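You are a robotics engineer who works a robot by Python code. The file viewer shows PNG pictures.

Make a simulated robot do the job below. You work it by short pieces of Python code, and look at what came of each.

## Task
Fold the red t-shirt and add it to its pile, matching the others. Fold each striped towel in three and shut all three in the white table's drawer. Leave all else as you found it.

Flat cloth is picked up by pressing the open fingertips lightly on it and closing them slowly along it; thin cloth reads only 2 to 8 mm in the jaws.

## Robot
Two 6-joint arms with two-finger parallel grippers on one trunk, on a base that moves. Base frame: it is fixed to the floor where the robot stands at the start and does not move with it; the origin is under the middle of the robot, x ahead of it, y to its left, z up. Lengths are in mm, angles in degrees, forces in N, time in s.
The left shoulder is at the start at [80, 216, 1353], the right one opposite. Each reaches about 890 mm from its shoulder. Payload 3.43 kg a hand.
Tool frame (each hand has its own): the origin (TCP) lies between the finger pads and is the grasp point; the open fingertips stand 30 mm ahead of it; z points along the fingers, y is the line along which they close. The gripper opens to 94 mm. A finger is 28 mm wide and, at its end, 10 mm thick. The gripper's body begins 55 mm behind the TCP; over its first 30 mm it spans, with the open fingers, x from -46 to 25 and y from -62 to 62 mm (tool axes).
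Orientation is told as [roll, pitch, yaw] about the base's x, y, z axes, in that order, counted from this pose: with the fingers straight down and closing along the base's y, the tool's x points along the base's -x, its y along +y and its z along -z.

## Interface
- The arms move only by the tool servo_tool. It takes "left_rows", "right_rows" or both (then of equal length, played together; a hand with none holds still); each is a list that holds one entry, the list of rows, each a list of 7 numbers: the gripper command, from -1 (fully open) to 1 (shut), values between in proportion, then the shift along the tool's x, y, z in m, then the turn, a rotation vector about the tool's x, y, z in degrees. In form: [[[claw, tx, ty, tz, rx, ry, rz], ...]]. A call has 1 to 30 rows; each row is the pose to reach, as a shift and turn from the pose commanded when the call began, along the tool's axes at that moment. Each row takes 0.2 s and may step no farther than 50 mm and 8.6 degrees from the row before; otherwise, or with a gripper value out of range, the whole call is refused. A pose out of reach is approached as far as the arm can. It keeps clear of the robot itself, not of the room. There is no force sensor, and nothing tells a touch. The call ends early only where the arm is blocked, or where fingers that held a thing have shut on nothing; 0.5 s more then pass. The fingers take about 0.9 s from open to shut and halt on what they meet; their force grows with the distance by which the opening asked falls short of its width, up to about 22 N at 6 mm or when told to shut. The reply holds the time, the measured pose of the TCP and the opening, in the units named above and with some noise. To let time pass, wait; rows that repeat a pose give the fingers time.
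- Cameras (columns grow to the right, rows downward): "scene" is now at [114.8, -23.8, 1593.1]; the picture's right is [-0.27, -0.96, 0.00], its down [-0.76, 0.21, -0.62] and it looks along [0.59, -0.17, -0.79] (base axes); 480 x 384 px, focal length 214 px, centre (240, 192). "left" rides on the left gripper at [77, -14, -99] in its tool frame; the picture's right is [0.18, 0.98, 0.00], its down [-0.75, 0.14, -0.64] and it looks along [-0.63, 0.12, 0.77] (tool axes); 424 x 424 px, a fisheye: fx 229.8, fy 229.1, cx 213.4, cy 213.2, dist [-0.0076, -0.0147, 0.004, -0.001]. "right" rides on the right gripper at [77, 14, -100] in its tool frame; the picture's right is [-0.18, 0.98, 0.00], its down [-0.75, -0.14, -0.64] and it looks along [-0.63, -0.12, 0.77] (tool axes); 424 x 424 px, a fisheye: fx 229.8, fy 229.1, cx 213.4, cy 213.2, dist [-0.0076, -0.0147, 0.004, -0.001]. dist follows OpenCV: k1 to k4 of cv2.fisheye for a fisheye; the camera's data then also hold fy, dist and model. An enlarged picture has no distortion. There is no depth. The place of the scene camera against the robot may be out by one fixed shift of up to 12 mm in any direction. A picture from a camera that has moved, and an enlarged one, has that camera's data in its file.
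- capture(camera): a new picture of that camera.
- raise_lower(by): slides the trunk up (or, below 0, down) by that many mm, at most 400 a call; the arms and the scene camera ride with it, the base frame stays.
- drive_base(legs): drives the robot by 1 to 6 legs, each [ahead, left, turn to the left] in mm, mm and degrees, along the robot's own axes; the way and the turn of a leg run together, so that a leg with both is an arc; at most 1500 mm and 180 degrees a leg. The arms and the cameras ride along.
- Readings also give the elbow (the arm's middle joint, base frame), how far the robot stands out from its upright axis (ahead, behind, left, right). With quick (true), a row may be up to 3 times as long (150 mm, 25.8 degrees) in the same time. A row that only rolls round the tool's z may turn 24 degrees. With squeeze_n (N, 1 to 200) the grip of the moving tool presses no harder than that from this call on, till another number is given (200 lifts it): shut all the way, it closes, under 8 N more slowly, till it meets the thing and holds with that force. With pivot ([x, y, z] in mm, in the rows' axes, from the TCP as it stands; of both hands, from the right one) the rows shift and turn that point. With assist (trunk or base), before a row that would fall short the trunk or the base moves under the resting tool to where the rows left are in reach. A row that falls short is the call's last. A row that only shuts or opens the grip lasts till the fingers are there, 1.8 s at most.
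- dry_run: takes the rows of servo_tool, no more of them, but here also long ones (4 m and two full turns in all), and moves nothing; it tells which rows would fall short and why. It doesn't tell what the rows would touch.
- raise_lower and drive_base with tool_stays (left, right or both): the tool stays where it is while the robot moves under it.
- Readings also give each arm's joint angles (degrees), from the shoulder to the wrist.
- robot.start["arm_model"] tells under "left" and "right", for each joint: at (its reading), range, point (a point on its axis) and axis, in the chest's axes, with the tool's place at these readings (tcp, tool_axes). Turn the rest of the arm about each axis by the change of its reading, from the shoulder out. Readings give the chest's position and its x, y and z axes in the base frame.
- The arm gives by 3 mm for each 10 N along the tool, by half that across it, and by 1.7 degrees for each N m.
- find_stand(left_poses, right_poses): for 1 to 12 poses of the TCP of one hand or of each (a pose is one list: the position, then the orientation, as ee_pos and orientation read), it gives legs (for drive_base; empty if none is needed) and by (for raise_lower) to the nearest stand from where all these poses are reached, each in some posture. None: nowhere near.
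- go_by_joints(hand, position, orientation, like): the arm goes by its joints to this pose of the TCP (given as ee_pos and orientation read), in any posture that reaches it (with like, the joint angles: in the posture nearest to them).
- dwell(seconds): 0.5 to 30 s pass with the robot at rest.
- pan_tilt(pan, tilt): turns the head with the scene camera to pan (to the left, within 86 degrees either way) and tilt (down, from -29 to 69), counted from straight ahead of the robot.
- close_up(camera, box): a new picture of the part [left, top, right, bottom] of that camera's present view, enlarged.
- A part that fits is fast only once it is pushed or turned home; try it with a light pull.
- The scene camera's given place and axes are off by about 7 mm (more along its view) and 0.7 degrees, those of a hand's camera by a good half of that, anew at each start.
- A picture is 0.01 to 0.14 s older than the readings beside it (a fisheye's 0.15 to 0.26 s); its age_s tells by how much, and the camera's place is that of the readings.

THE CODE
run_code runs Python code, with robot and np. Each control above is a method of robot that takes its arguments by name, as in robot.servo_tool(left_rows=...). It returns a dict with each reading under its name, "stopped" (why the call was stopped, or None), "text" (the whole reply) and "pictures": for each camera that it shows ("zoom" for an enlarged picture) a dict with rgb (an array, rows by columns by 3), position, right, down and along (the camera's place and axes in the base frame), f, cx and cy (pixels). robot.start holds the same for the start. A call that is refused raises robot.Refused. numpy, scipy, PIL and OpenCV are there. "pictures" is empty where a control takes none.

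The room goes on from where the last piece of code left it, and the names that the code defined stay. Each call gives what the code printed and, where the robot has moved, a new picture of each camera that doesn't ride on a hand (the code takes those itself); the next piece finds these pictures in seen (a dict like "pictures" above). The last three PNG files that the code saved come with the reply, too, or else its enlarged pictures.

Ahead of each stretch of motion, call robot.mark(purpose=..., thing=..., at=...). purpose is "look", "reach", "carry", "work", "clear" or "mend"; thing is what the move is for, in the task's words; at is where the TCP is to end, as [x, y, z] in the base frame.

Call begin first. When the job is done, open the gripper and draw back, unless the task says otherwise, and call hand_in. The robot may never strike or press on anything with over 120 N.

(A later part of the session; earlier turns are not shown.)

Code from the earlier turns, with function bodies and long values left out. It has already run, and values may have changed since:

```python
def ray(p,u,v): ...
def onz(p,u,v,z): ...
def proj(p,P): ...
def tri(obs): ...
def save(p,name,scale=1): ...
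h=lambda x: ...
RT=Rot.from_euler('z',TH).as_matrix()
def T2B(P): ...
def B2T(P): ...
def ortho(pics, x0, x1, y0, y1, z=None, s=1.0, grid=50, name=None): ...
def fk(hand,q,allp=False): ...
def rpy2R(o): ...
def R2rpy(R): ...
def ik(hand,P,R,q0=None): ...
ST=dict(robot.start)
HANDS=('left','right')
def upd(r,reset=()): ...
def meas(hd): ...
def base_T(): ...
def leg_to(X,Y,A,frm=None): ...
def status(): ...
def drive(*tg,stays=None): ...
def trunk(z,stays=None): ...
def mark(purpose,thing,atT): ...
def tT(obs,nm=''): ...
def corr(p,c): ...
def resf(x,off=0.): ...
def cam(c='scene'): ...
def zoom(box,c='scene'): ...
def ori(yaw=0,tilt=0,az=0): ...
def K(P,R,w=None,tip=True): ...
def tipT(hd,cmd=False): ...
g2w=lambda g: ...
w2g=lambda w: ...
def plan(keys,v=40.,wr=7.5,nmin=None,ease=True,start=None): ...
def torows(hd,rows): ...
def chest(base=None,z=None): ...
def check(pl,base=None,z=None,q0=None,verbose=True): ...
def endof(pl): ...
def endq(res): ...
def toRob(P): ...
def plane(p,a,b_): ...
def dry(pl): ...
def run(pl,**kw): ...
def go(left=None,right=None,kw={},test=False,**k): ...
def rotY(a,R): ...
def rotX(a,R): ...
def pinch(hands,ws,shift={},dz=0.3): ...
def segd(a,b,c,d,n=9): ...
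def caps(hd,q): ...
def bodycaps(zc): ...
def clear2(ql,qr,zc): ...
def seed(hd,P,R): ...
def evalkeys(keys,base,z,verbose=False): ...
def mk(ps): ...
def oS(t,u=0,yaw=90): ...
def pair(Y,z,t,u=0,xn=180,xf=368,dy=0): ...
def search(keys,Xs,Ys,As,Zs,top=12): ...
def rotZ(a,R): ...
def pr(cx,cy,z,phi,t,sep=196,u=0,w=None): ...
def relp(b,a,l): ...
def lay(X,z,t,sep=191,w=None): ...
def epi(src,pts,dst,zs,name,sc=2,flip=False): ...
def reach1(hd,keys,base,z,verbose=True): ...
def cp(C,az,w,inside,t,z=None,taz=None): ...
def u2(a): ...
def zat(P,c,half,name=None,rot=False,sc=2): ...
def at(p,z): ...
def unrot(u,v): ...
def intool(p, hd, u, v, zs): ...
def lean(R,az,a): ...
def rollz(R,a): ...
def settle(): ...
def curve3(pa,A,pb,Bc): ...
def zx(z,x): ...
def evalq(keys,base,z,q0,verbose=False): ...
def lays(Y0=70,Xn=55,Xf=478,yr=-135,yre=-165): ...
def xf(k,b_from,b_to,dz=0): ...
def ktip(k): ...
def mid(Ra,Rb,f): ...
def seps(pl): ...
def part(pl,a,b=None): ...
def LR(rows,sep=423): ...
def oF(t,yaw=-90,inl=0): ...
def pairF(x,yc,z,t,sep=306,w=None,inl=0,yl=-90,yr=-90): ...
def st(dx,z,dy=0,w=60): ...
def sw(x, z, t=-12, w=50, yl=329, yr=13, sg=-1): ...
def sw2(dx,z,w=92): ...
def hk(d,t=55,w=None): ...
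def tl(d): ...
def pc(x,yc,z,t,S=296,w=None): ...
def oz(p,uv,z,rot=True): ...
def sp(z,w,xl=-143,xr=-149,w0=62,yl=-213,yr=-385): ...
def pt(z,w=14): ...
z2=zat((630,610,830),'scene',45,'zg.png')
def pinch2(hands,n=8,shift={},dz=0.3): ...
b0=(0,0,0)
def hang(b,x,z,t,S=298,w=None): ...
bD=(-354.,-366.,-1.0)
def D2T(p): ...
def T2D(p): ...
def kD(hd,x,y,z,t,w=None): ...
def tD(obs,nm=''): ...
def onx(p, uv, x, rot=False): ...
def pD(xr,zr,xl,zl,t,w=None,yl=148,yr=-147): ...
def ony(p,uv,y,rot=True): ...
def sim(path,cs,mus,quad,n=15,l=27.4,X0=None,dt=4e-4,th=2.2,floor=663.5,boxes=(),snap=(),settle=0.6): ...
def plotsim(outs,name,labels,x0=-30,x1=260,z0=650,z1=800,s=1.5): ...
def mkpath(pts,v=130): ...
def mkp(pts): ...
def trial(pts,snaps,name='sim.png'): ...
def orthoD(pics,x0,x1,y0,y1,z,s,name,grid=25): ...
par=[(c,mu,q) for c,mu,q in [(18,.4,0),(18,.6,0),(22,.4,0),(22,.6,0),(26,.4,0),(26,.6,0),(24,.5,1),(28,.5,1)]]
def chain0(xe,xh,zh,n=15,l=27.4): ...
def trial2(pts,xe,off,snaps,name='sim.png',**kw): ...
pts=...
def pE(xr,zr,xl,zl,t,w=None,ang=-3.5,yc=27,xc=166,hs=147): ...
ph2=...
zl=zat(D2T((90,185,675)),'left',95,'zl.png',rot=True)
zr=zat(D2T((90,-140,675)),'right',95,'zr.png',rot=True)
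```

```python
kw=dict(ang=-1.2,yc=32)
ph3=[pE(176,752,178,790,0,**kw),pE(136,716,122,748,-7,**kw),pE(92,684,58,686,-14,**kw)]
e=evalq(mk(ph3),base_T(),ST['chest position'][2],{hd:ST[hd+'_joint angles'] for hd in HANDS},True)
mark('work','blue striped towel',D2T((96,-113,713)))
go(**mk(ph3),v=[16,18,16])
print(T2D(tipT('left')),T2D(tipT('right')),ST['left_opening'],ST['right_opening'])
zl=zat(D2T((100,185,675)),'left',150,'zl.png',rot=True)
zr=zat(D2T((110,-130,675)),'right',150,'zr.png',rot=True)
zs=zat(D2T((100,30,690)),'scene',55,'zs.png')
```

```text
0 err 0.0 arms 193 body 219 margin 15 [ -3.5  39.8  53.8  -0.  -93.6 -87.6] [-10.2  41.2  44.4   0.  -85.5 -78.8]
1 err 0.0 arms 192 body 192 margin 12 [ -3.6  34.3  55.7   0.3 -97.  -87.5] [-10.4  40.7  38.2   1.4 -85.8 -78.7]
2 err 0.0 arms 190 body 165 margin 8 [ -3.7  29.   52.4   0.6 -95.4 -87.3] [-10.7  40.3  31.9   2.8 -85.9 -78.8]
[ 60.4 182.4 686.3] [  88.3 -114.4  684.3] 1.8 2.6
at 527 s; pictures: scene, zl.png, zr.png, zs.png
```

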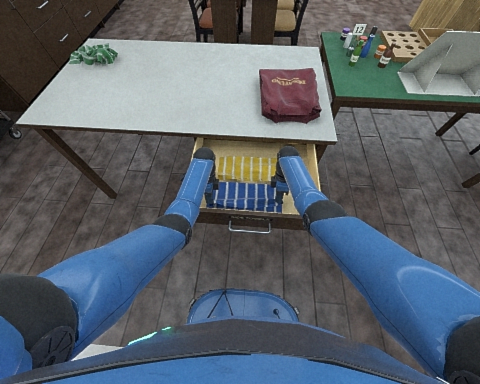

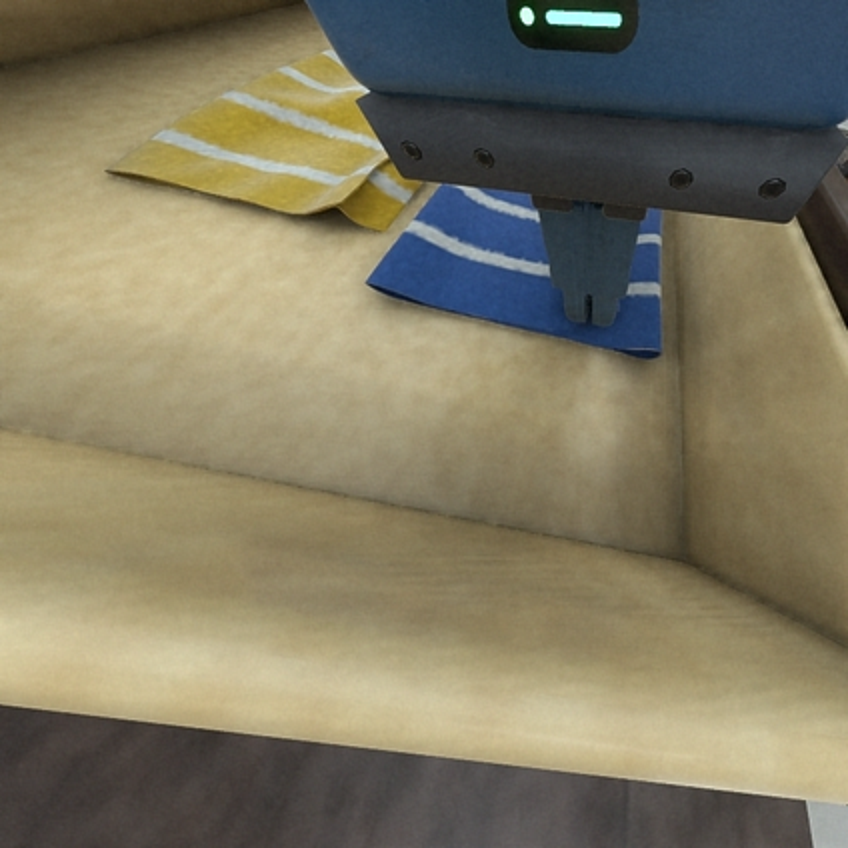

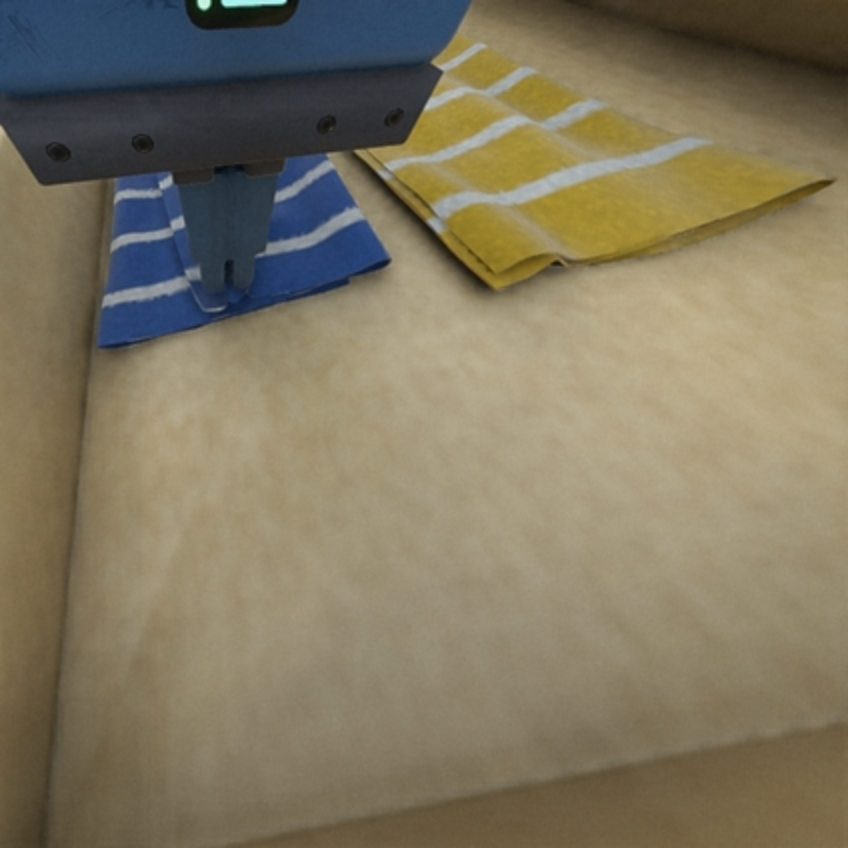

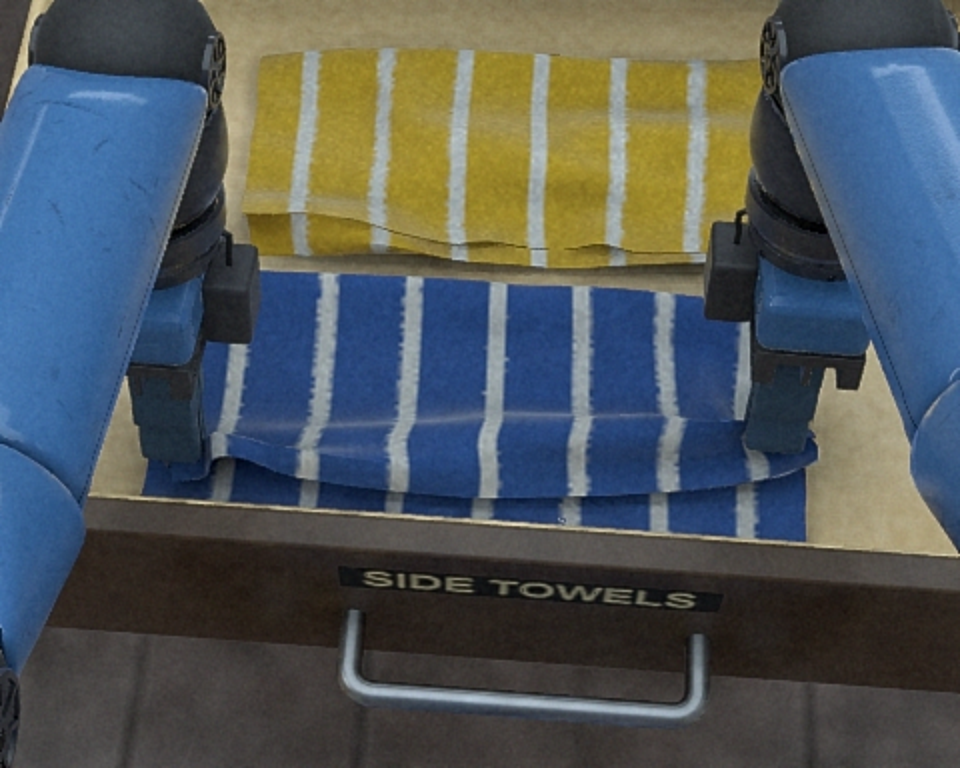

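```python
print('L fold2',T2D(oz(zl,(366,283),669)),T2D(oz(zl,(440,186),669)),'fold1',T2D(oz(zl,(661,355),666)),'edge?',T2D(oz(zl,(661,348),669)))
print('R fold2',T2D(oz(zr,(390,262),669)),T2D(oz(zr,(328,156),669)),'fold1',T2D(oz(zr,(98,347),666)),'bottom edge',T2D(oz(zr,(349,281),665)))
zl2=zat(D2T((50,185,672)),'left',50,'zl.png',rot=True)
zr2=zat(D2T((90,-125,672)),'right',55,'zr.png',rot=True)
zs2=zat(D2T((55,170,680)),'scene',14,'zs.png')
```

```text
L fold2 [175.  198.8 669. ] [178.5 116.9 669. ] fold1 [ 10.9 194.2 666. ] edge? [ 12.3 191.4 669. ]
R fold2 [ 172.9 -129.6  669. ] [178.8 -38.9 669. ] fold1 [   5.3 -126.   666. ] bottom edge [ 150.4 -131.3  665. ]
at 527 s; pictures: zl.png, zr.png, zs.png
```

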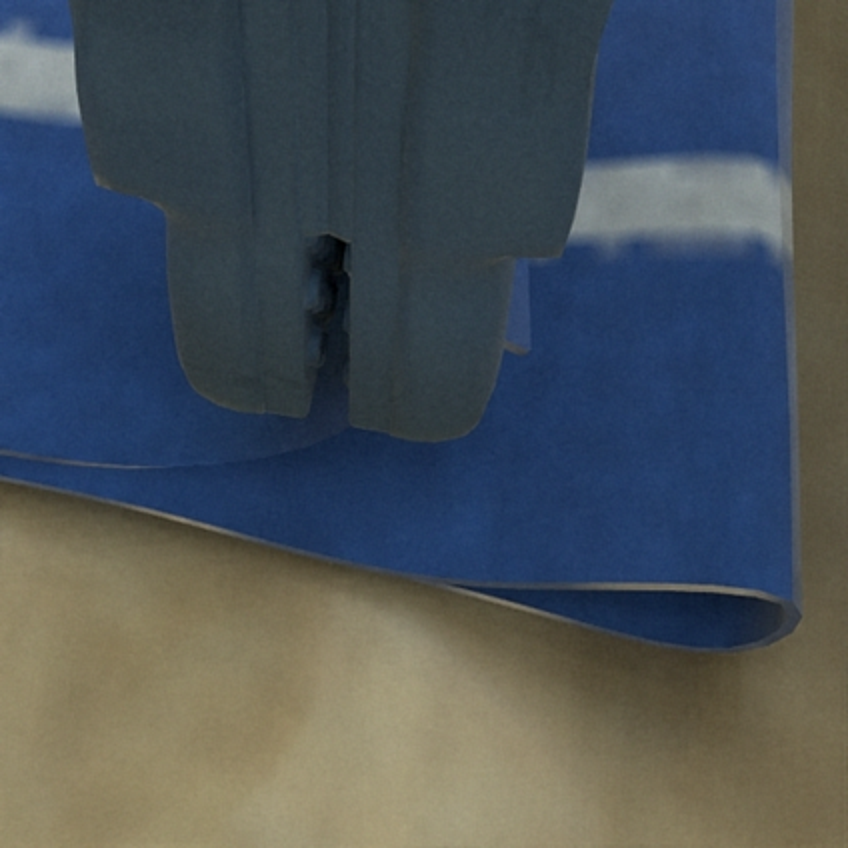

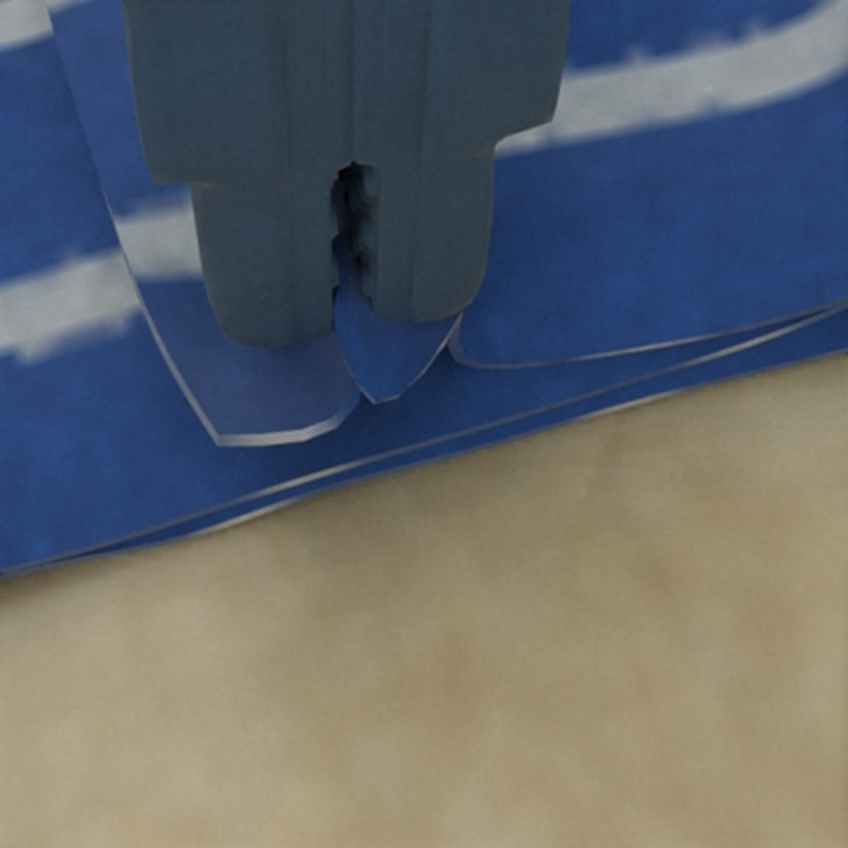

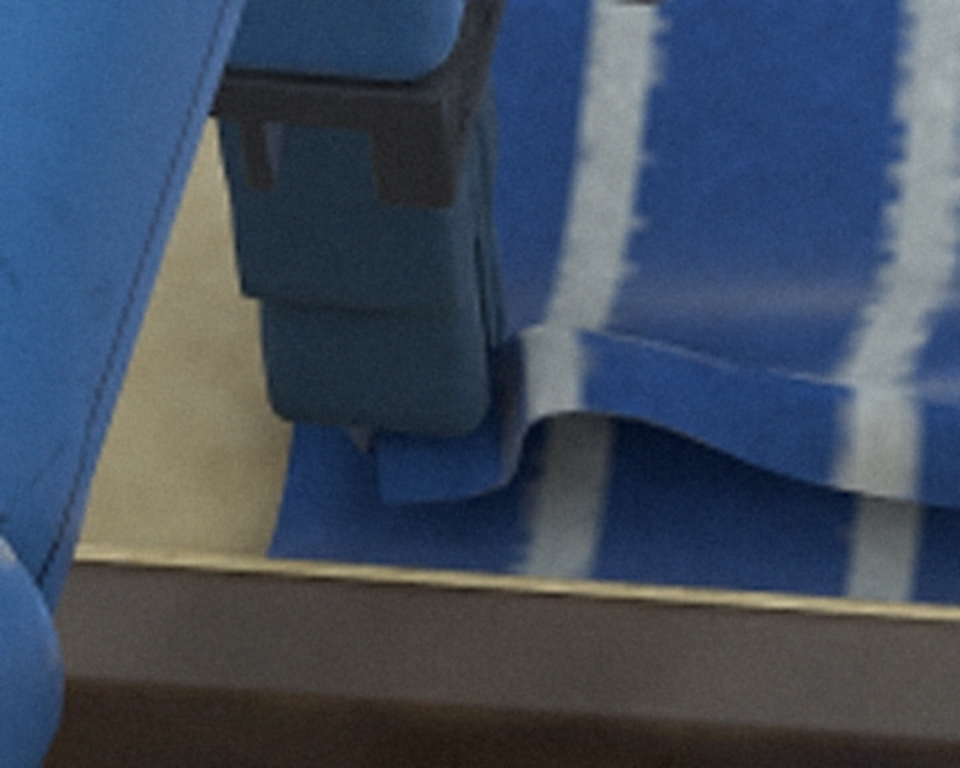

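```python
rel=[pE(82,681,50,682,-14,0,**kw),pE(76,684,46,685,-14,24,**kw),pE(78,720,52,720,-10,30,**kw),pE(85,830,75,830,8,41,hs=175,**kw)]
mark('clear','blue striped towel',D2T((80,-140,860)))
go(**mk(rel),v=[8,8,20,38],nmin=[1.5,3,1,1])
zl=zat(D2T((100,130,675)),'left',110,'zl.png',rot=True)
zr=zat(D2T((100,-90,675)),'right',110,'zr.png',rot=True)
zs=zat(D2T((120,20,690)),'scene',55,'zs.png')
```

```text
at 530 s; pictures: scene, zl.png, zr.png, zs.png
```

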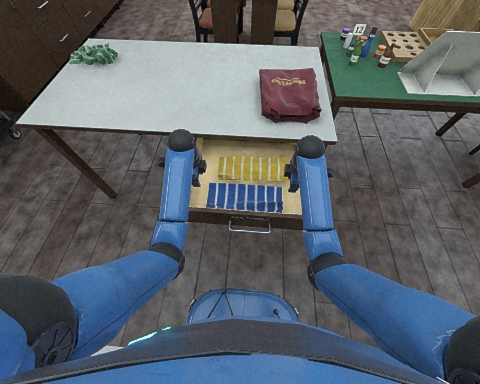

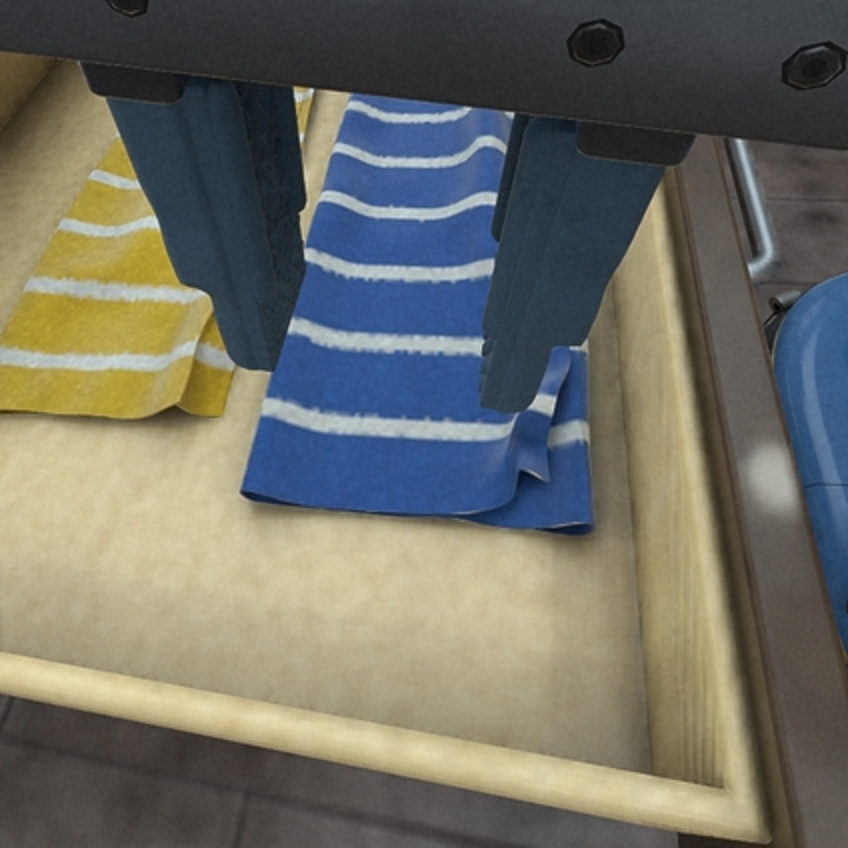

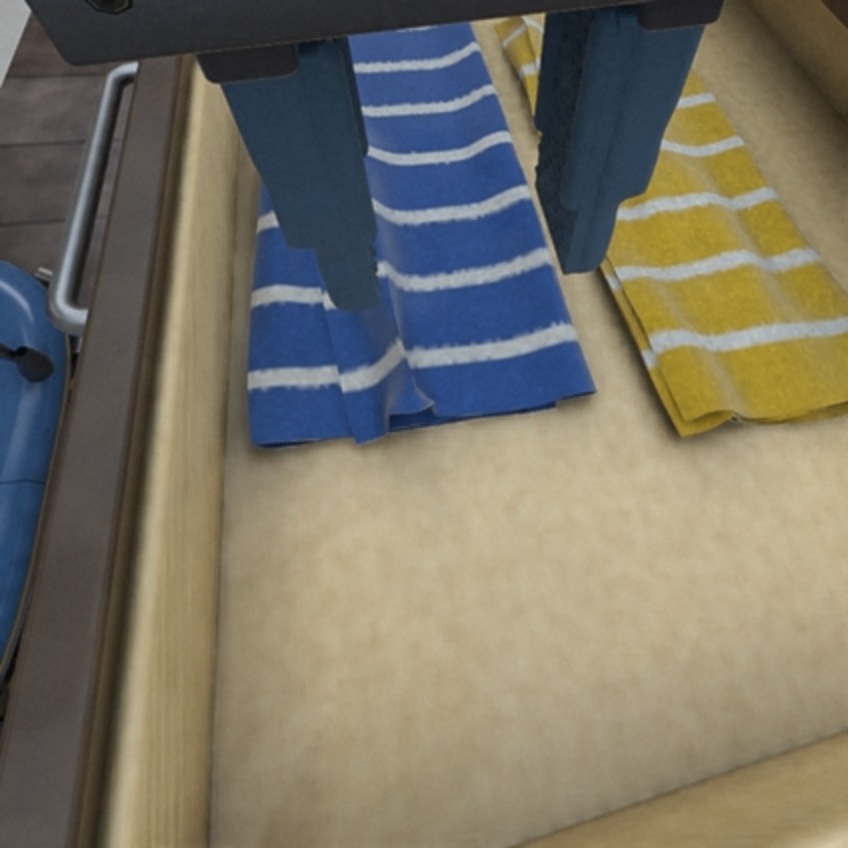

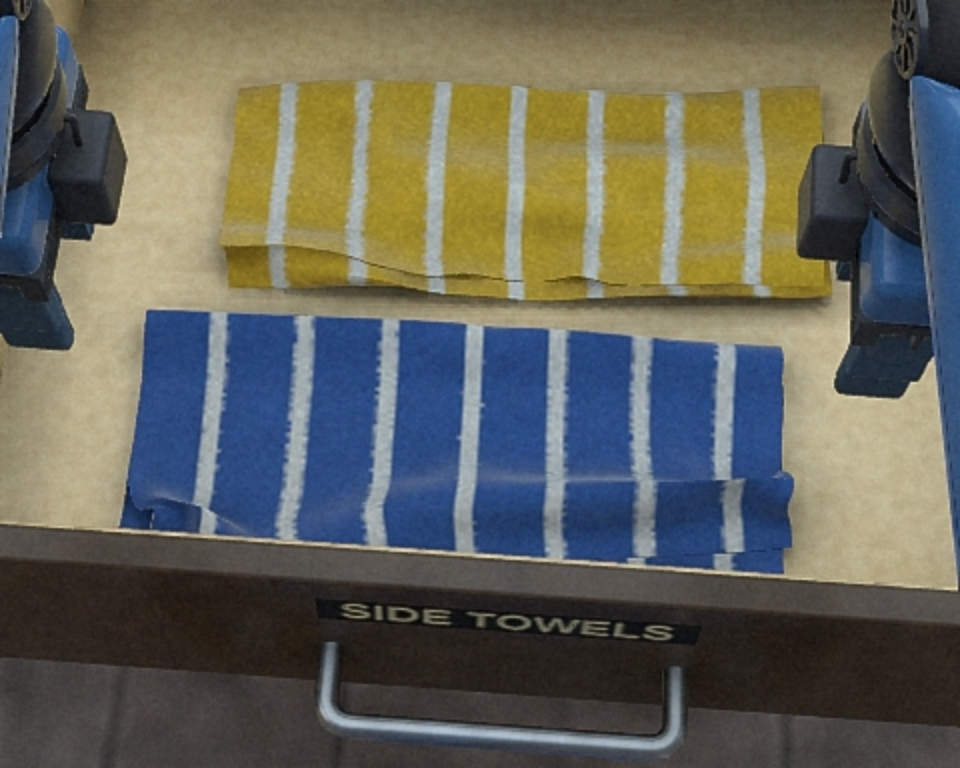

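```python
tD([(zr,*unrot(415,385)),(zs,793,480)],'ridge R');tD([(zr,*unrot(358,443)),(zs,791,547)],'corner R')
tD([(zl,*unrot(549,482)),(zs,150,528)],'corner L?')
ortho([z2],440,820,420,800,z=803,s=2.2,name='o.png')
zg=zat((620,610,820),'scene',22,'zg.png')
print({k:v for k,v in ST.items() if 'stand' in k or 'out' in k})
```

```text
ridge R [  76.6 -129.3  703.9] [3.6 3.6]
corner R [  55.1 -135.6  668.1] [0.4 0.4]
corner L? [ 33.7 181.9 678.3] [1.4 1.4]
{'stands out': [590.0, 410.0, 370.0, 310.0], "left joints allow a turn about the tool's z of": [80.0, -260.0], "right joints allow a turn about the tool's z of": [250.0, -90.0], 'left hand out of reach, approached as far as the arm can': "row 11 (row 11: the arm would meet the robot's body; short by 16.0 mm and 0.0 degrees)"}
at 530 s; pictures: o.png, zg.png
```

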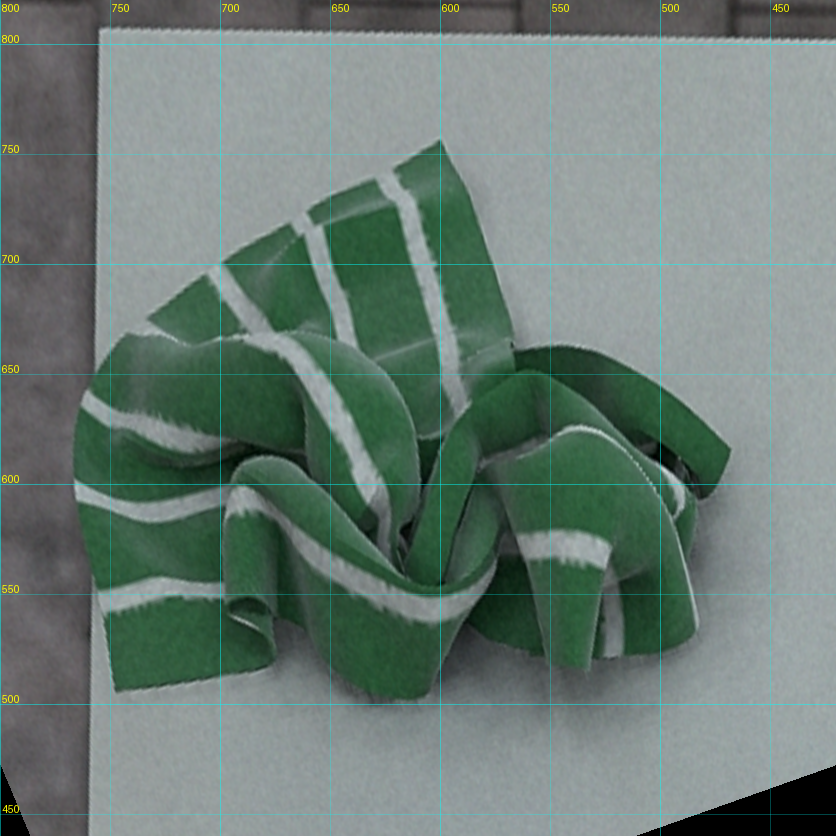

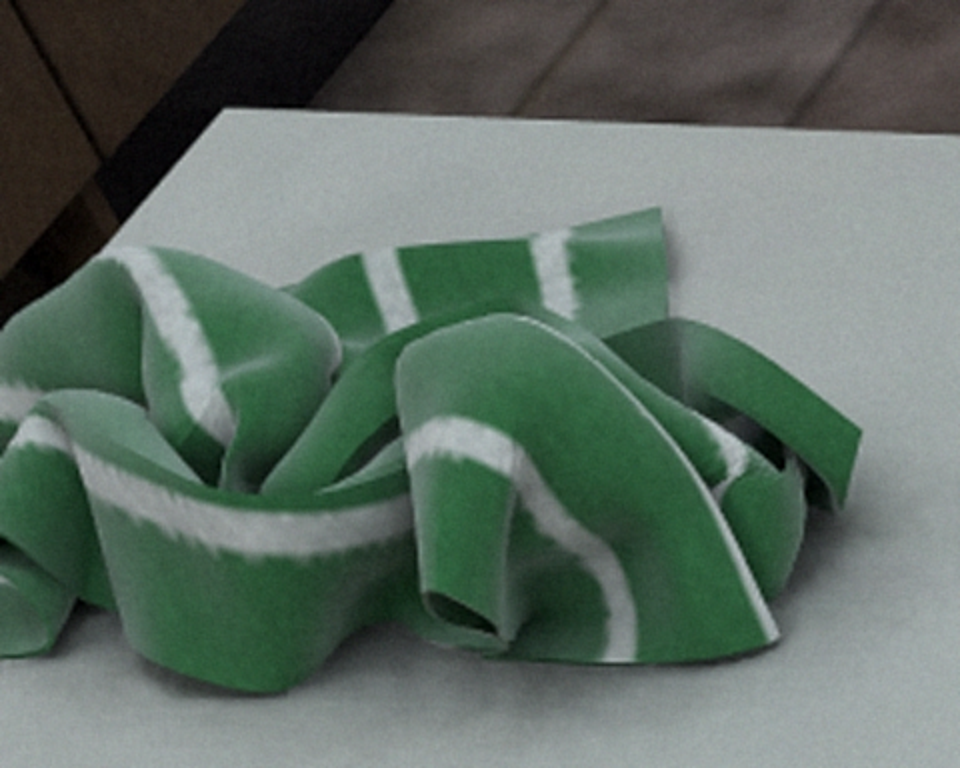

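```python
zl=zat(D2T((50,165,678)),'left',36,'zl.png',rot=True)
zr=zat(D2T((70,-110,678)),'right',36,'zr.png',rot=True)
zs=zat(D2T((70,30,680)),'scene',46,'zs.png')
```

```text
at 530 s; pictures: zl.png, zr.png, zs.png
```

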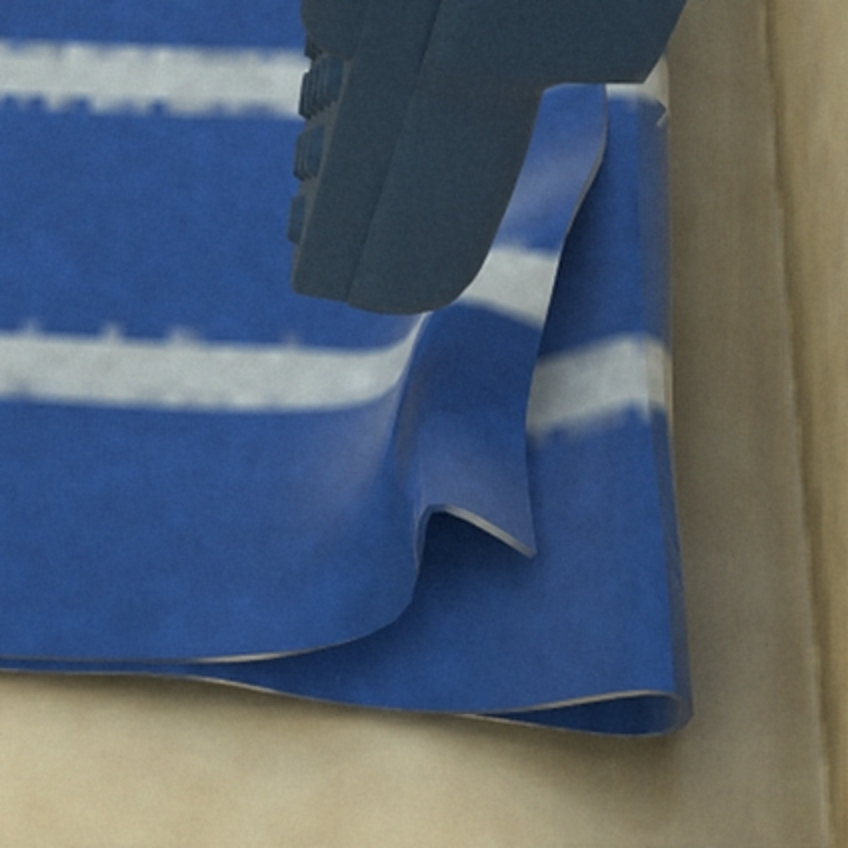

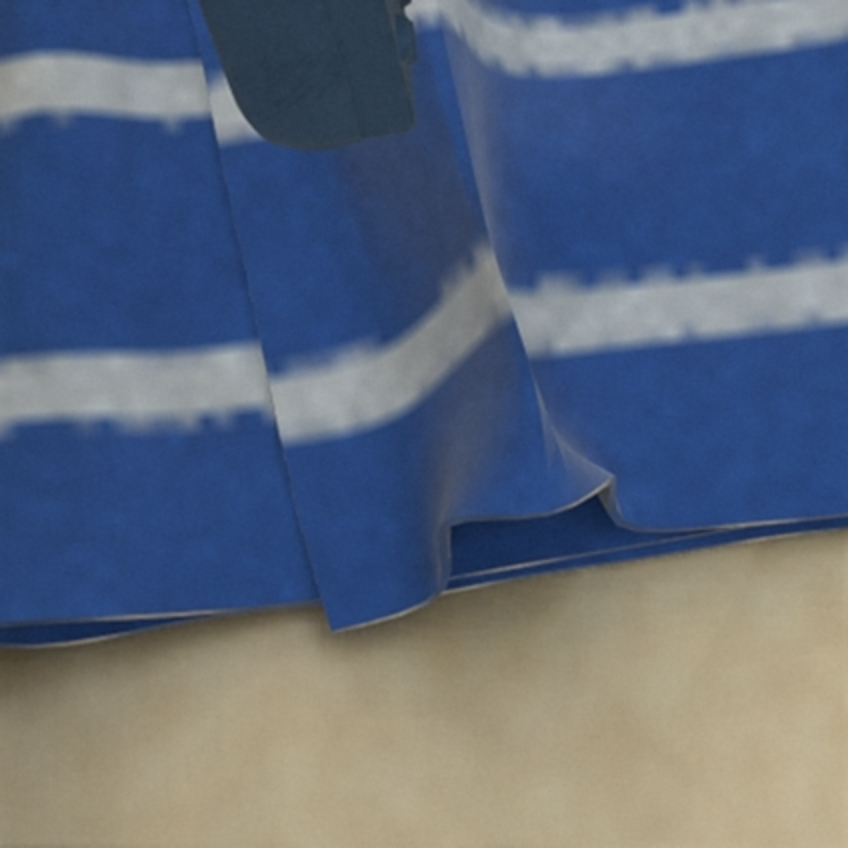

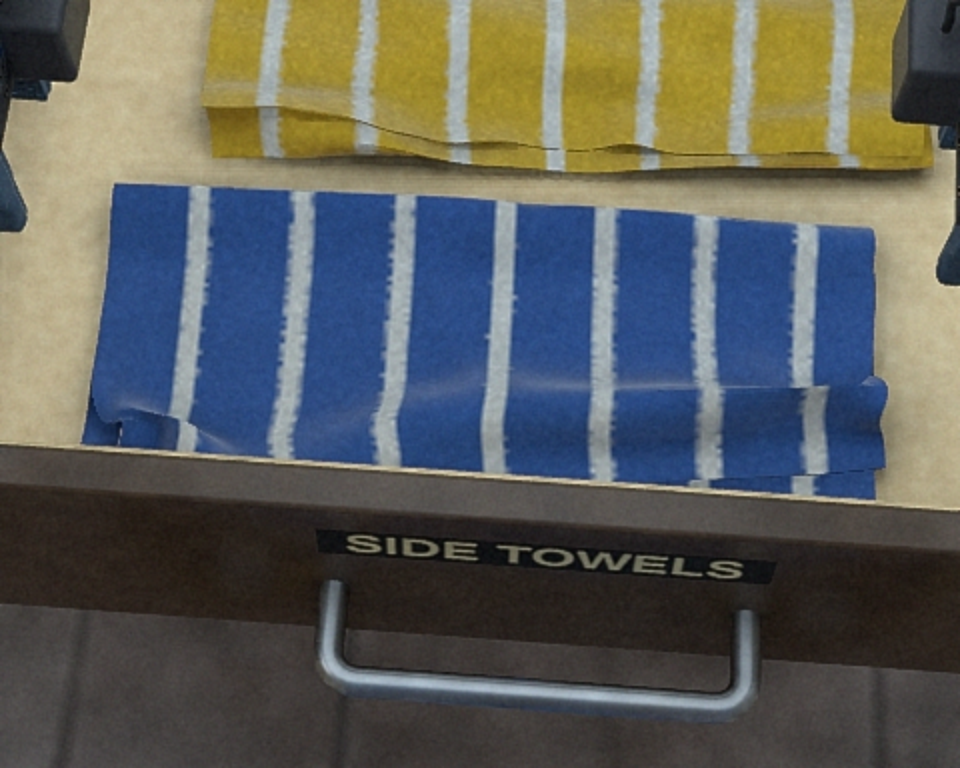

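```python
bG=(-200,410,35)
bN=base_T()
def rel(x,y,z,R,w=None,b=None): return xf(K((x,y,z),R,w),b0,base_T() if b is None else b)
tl=lambda b:rel(470,215,1005,ori(-55,38,0),41,b);tr=lambda b:rel(575,-216,985,ori(90,36,0),60,b)
q0={hd:ST[hd+'_joint angles'] for hd in HANDS}
evalq({'left':[tl(bN)],'right':[tr(bN)]},bN,1297,q0,True)
R_=ori(120,32,30)
ks={'left':[tl(bG)]*4,'right':[tr(bG),K((579,621,820),R_),K((430,595,820),R_),K((284,569,820),R_)]}
evalq(ks,bG,1297,q0,True)
ks={'left':[K((230,660,800),ori(-10))],'right':[K((420,548,800),ori(110))]}
for z in (1370,1400): evalq(ks,bG,z,q0,True)
```

```text
0 err 0.0 arms 307 body 56 margin 0 [  -0.2    2.2  146.9   -0.1 -111.2  -54.9] [   0.1   14.3  125.9    0.1 -104.1  -90.1]
0 err 0.0 arms 307 body 56 margin 0 [  -0.2    2.2  146.9   -0.1 -111.2  -54.9] [   0.1   14.3  125.9    0.1 -104.1  -90.1]
1 err 0.0 arms 307 body 56 margin 0 [  -0.2    2.2  146.9   -0.1 -111.2  -54.9] [  4.9  34.9  61.4  -0.1 -64.3 -89.9]
2 err 0.0 arms 306 body 56 margin 0 [  -0.2    2.2  146.9   -0.1 -111.2  -54.9] [ -2.3  11.2  98.1  -3.9 -77.6 -83. ]
3 err 0.0 arms 243 body 37 margin 0 [  -0.2    2.2  146.9   -0.1 -111.2  -54.9] [-15.6  -7.9 120.2 -10.8 -82.1 -70.9]
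0 err 0.0 arms 85 body 91 margin 21 [-31.8  21.9  72.4   0.  -94.3 -13.2] [  3.   25.5  66.9   0.  -92.3 -78.1]
0 err 0.0 arms 85 body 99 margin 23 [-31.8  22.4  66.2   0.  -88.6 -13.2] [  3.   26.2  60.2   0.  -86.5 -78.1]
at 530 s; pictures: none, as the robot has not moved
```

```python
tl=lambda b:rel(520,200,1000,ori(-55,36,0),41,b);tr=lambda b:rel(540,-330,990,ori(85,36,-5),60,b)
mark('reach','green striped towel',(420,450,1014))
go(left=[tl(bN)],right=[tr(bN)],v=42)
r=drive((-640,150,12),bG)
status()
p=cam('scene');save(p,'s.png',2)
zs=zat((620,610,820),'scene',42,'zs.png')
zr=zat((610,610,820),'right',75,'zr.png',rot=True)
```

```text
t 539.8 base [-196.5  426.    36.6] chest z 1296.6 stopped None
left [  92.2  884.2 1024.2] cmd [  92.2  884.2 1024.2] zaxis [0.47, 0.35, -0.81] open 41.9 q [  -3.8    9.5    0.   137.4   -2.4 -111.   -52.9]
right [ 420.5  468.8 1014.6] cmd [ 420.5  468.8 1014.6] zaxis [0.5, 0.3, -0.81] open 60.2 q [  18.5   12.5    0.   130.4    7.9 -107.7  -98.3]
at 540 s; pictures: scene, s.png, zs.png, zr.png
```

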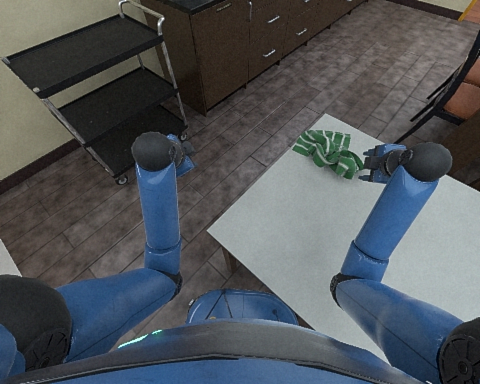

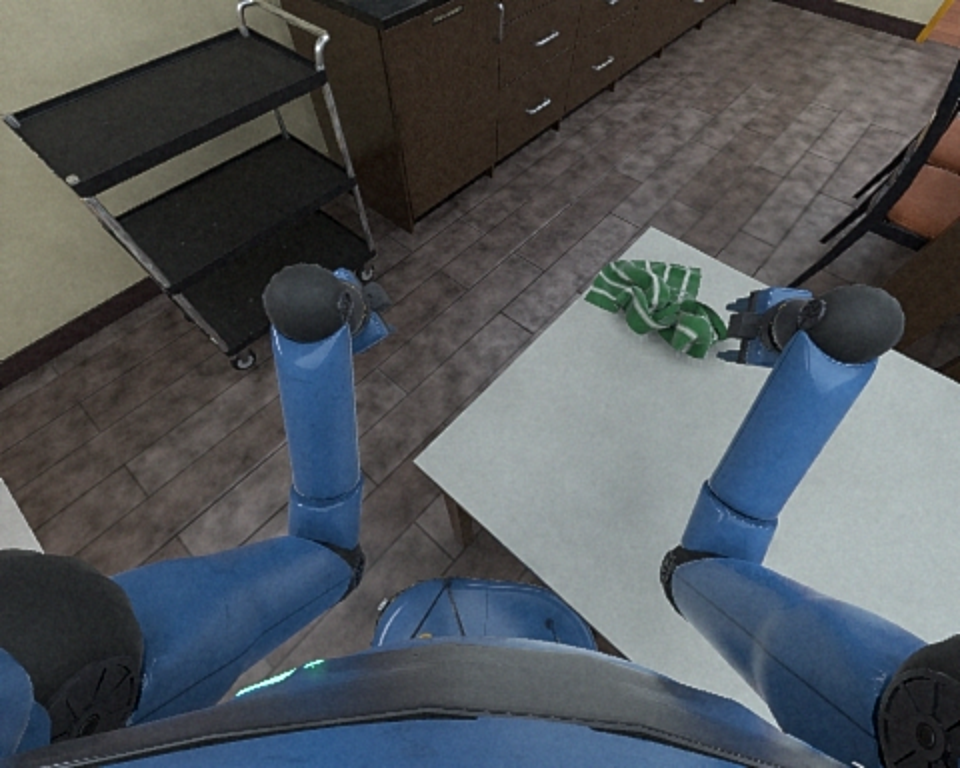

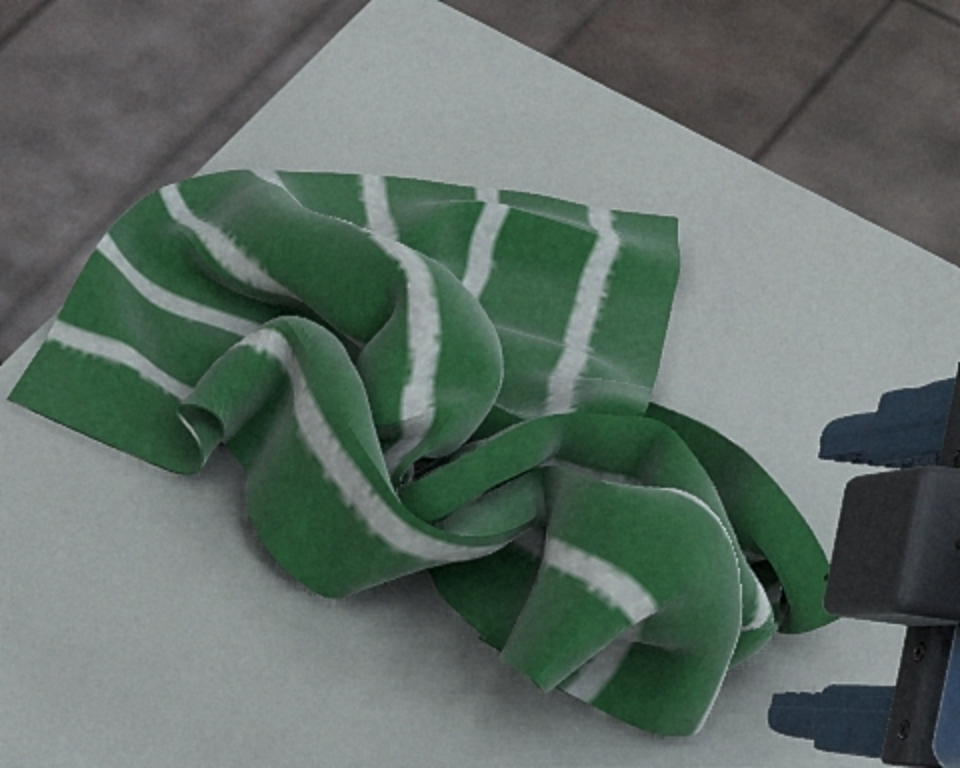

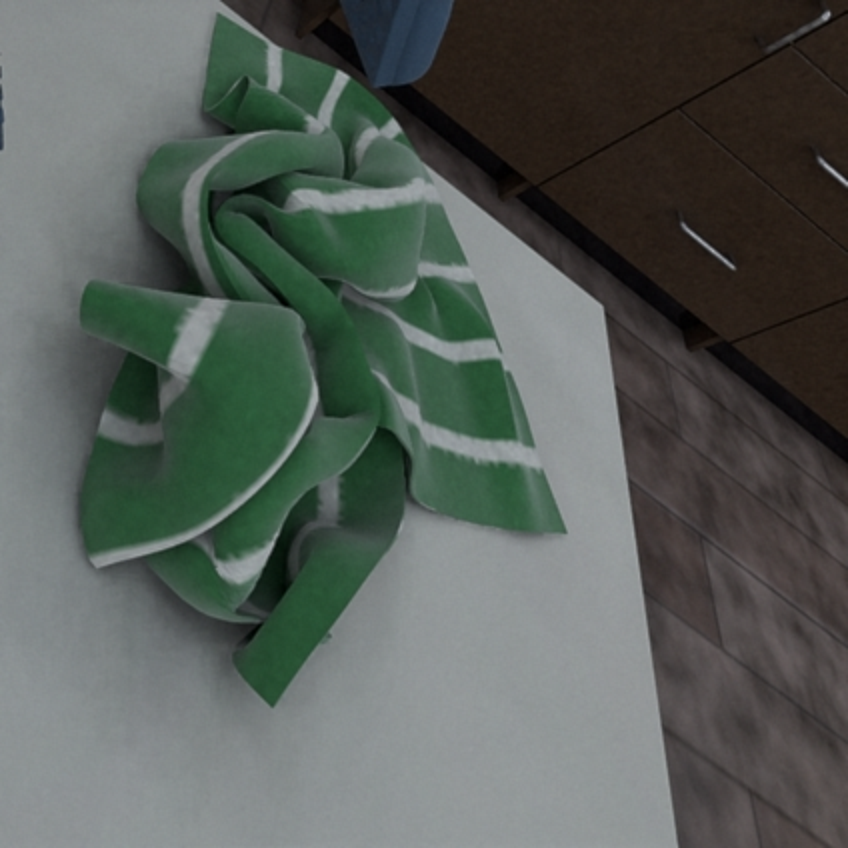

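```python
for nm,a,b in [('s4 bend',(417,422),(297,200)),('s4 top',(400,252),(424,190)),('band end',(403,493),(218,215)),('collar',(390,520),(192,200)),('G1',(7,399),(220,13)),('G2',(678,216),(568,533)),('lump right',(500,370),(385,297)),('cone top',(290,318),(335,140)),('band top',(560,415),(340,305))]:
    tT([(zs,*a),(zr,*unrot(*b))],nm)
print(oz(zs,(7,399),802,False),oz(zs,(678,216),802,False),oz(zr,(220,13),802),oz(zr,(568,533),802))
```

```text
s4 bend [555.9 619.2 842.6] [1.4 1.4]
s4 top [613.4 662.1 853.8] [2.2 2.2]
band end [536.2 607.7 824.2] [3. 3.]
collar [522.3 605.1 824.9] [2.7 2.7]
G1 [511.5 750.8 795.1] [1.3 1.3]
G2 [766.3 601.2 794.7] [1.2 1.2]
lump right [610.3 610.9 833.8] [4.4 4.4]
cone top [578.5 680.6 831.8] [0.1 0.1]
band top [580.9 581.1 850.7] [0.3 0.3]
[504.  747.7 802. ] [755.5 600.2 802. ] [510.1 743.4 802. ] [759.2 596.1 802. ]
at 540 s; pictures: none, as the robot has not moved
```

```python
R_=ori(120,32,30);zd=RT.T@R_[:,2]
P0=np.array([551,612,827.])
mark('reach','green striped towel',P0-30*zd)
go(right=[K(P0-75*zd,R_,70),K(P0,R_,70),K(P0+[-2,-1,-4],R_,14)],v=[36,22,10],nmin=[1,1,4])
status()
zr=zat(P0,'right',110,'zr.png',rot=True)
zs=zat((620,610,820),'scene',42,'zs.png')
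```

```text
t 543.6 base [-196.7  425.9   36.6] chest z 1296.7 stopped None
left [  91.5  883.2 1024.9] cmd [  92.2  884.2 1024.2] zaxis [0.47, 0.35, -0.81] open 41.9 q [  -3.9    9.5    0.   137.4   -2.4 -111.   -52.9]
right [534.9 602.2 849.2] cmd [535.2 603.1 848.4] zaxis [0.46, 0.27, -0.85] open 13.8 q [  7.5  25.3   0.   78.2   0.6 -71.2 -91.2]
at 544 s; pictures: scene, zr.png, zs.png
```

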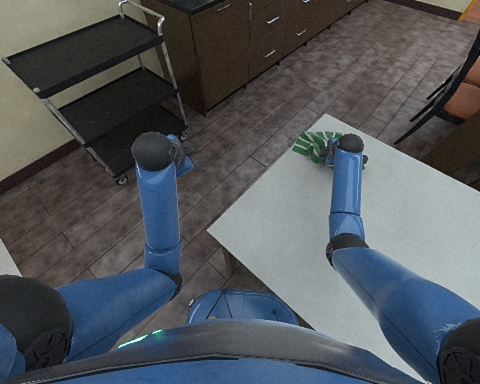

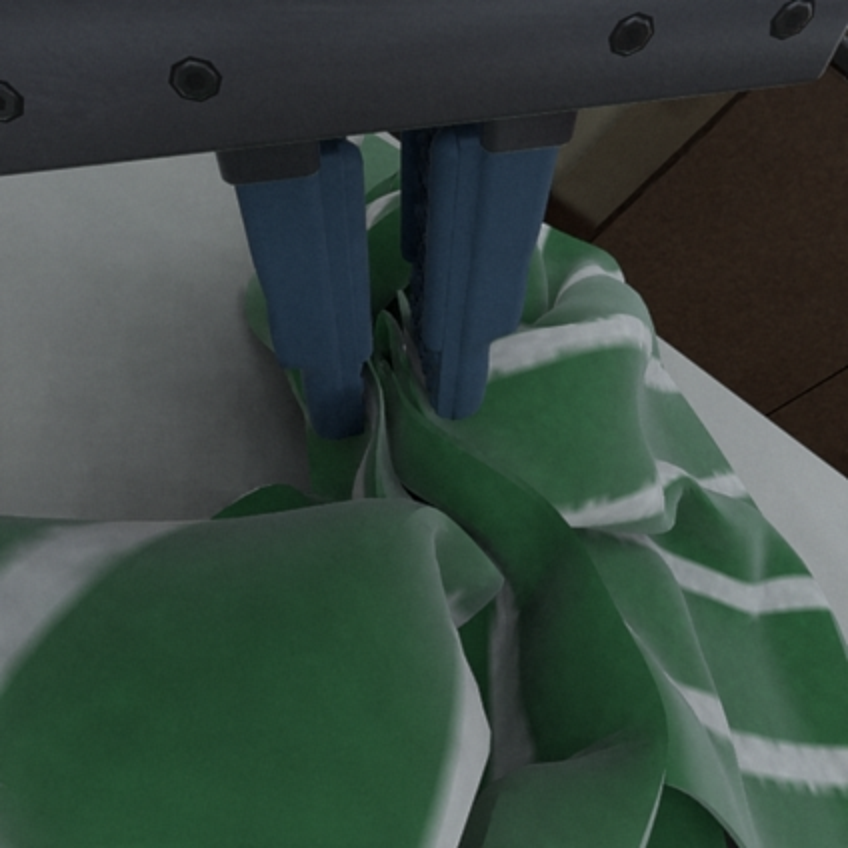

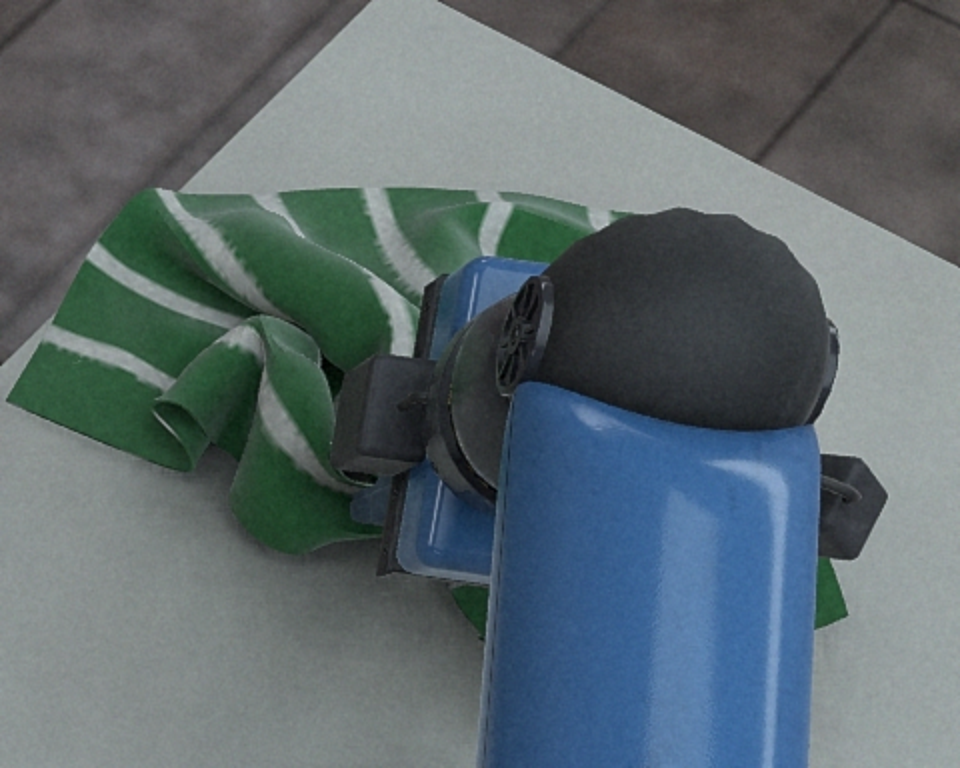

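```python
ks=[K((535,606,822),R_,7),K((400,575,820),ori(118,28,30),7),K((255,545,818),ori(115,24,30),7)]
mark('carry','green striped towel',(245,539,845))
go(right=ks,v=[8,28,28],nmin=[2,1,1])
status()
zr=zat((370,600,810),'right',130,'zr.png',rot=True)
zl=zat((330,600,810),'left',70,'zl.png',rot=True)
zs=zat((340,580,820),'scene',62,'zs.png')
```

```text
t 546.9 base [-196.7  425.9   36.6] chest z 1296.7 stopped None
left [  91.5  883.1 1024.9] cmd [  92.2  884.2 1024.2] zaxis [0.47, 0.35, -0.81] open 41.9 q [  -3.9    9.5    0.   137.4   -2.4 -111.   -52.9]
right [243.9 538.2 845.6] cmd [244.4 538.9 845.4] zaxis [0.36, 0.2, -0.91] open 7.7 q [-11.8 -13.    0.  127.3  -7.6 -91.  -68.5]
at 547 s; pictures: scene, zr.png, zl.png, zs.png
```

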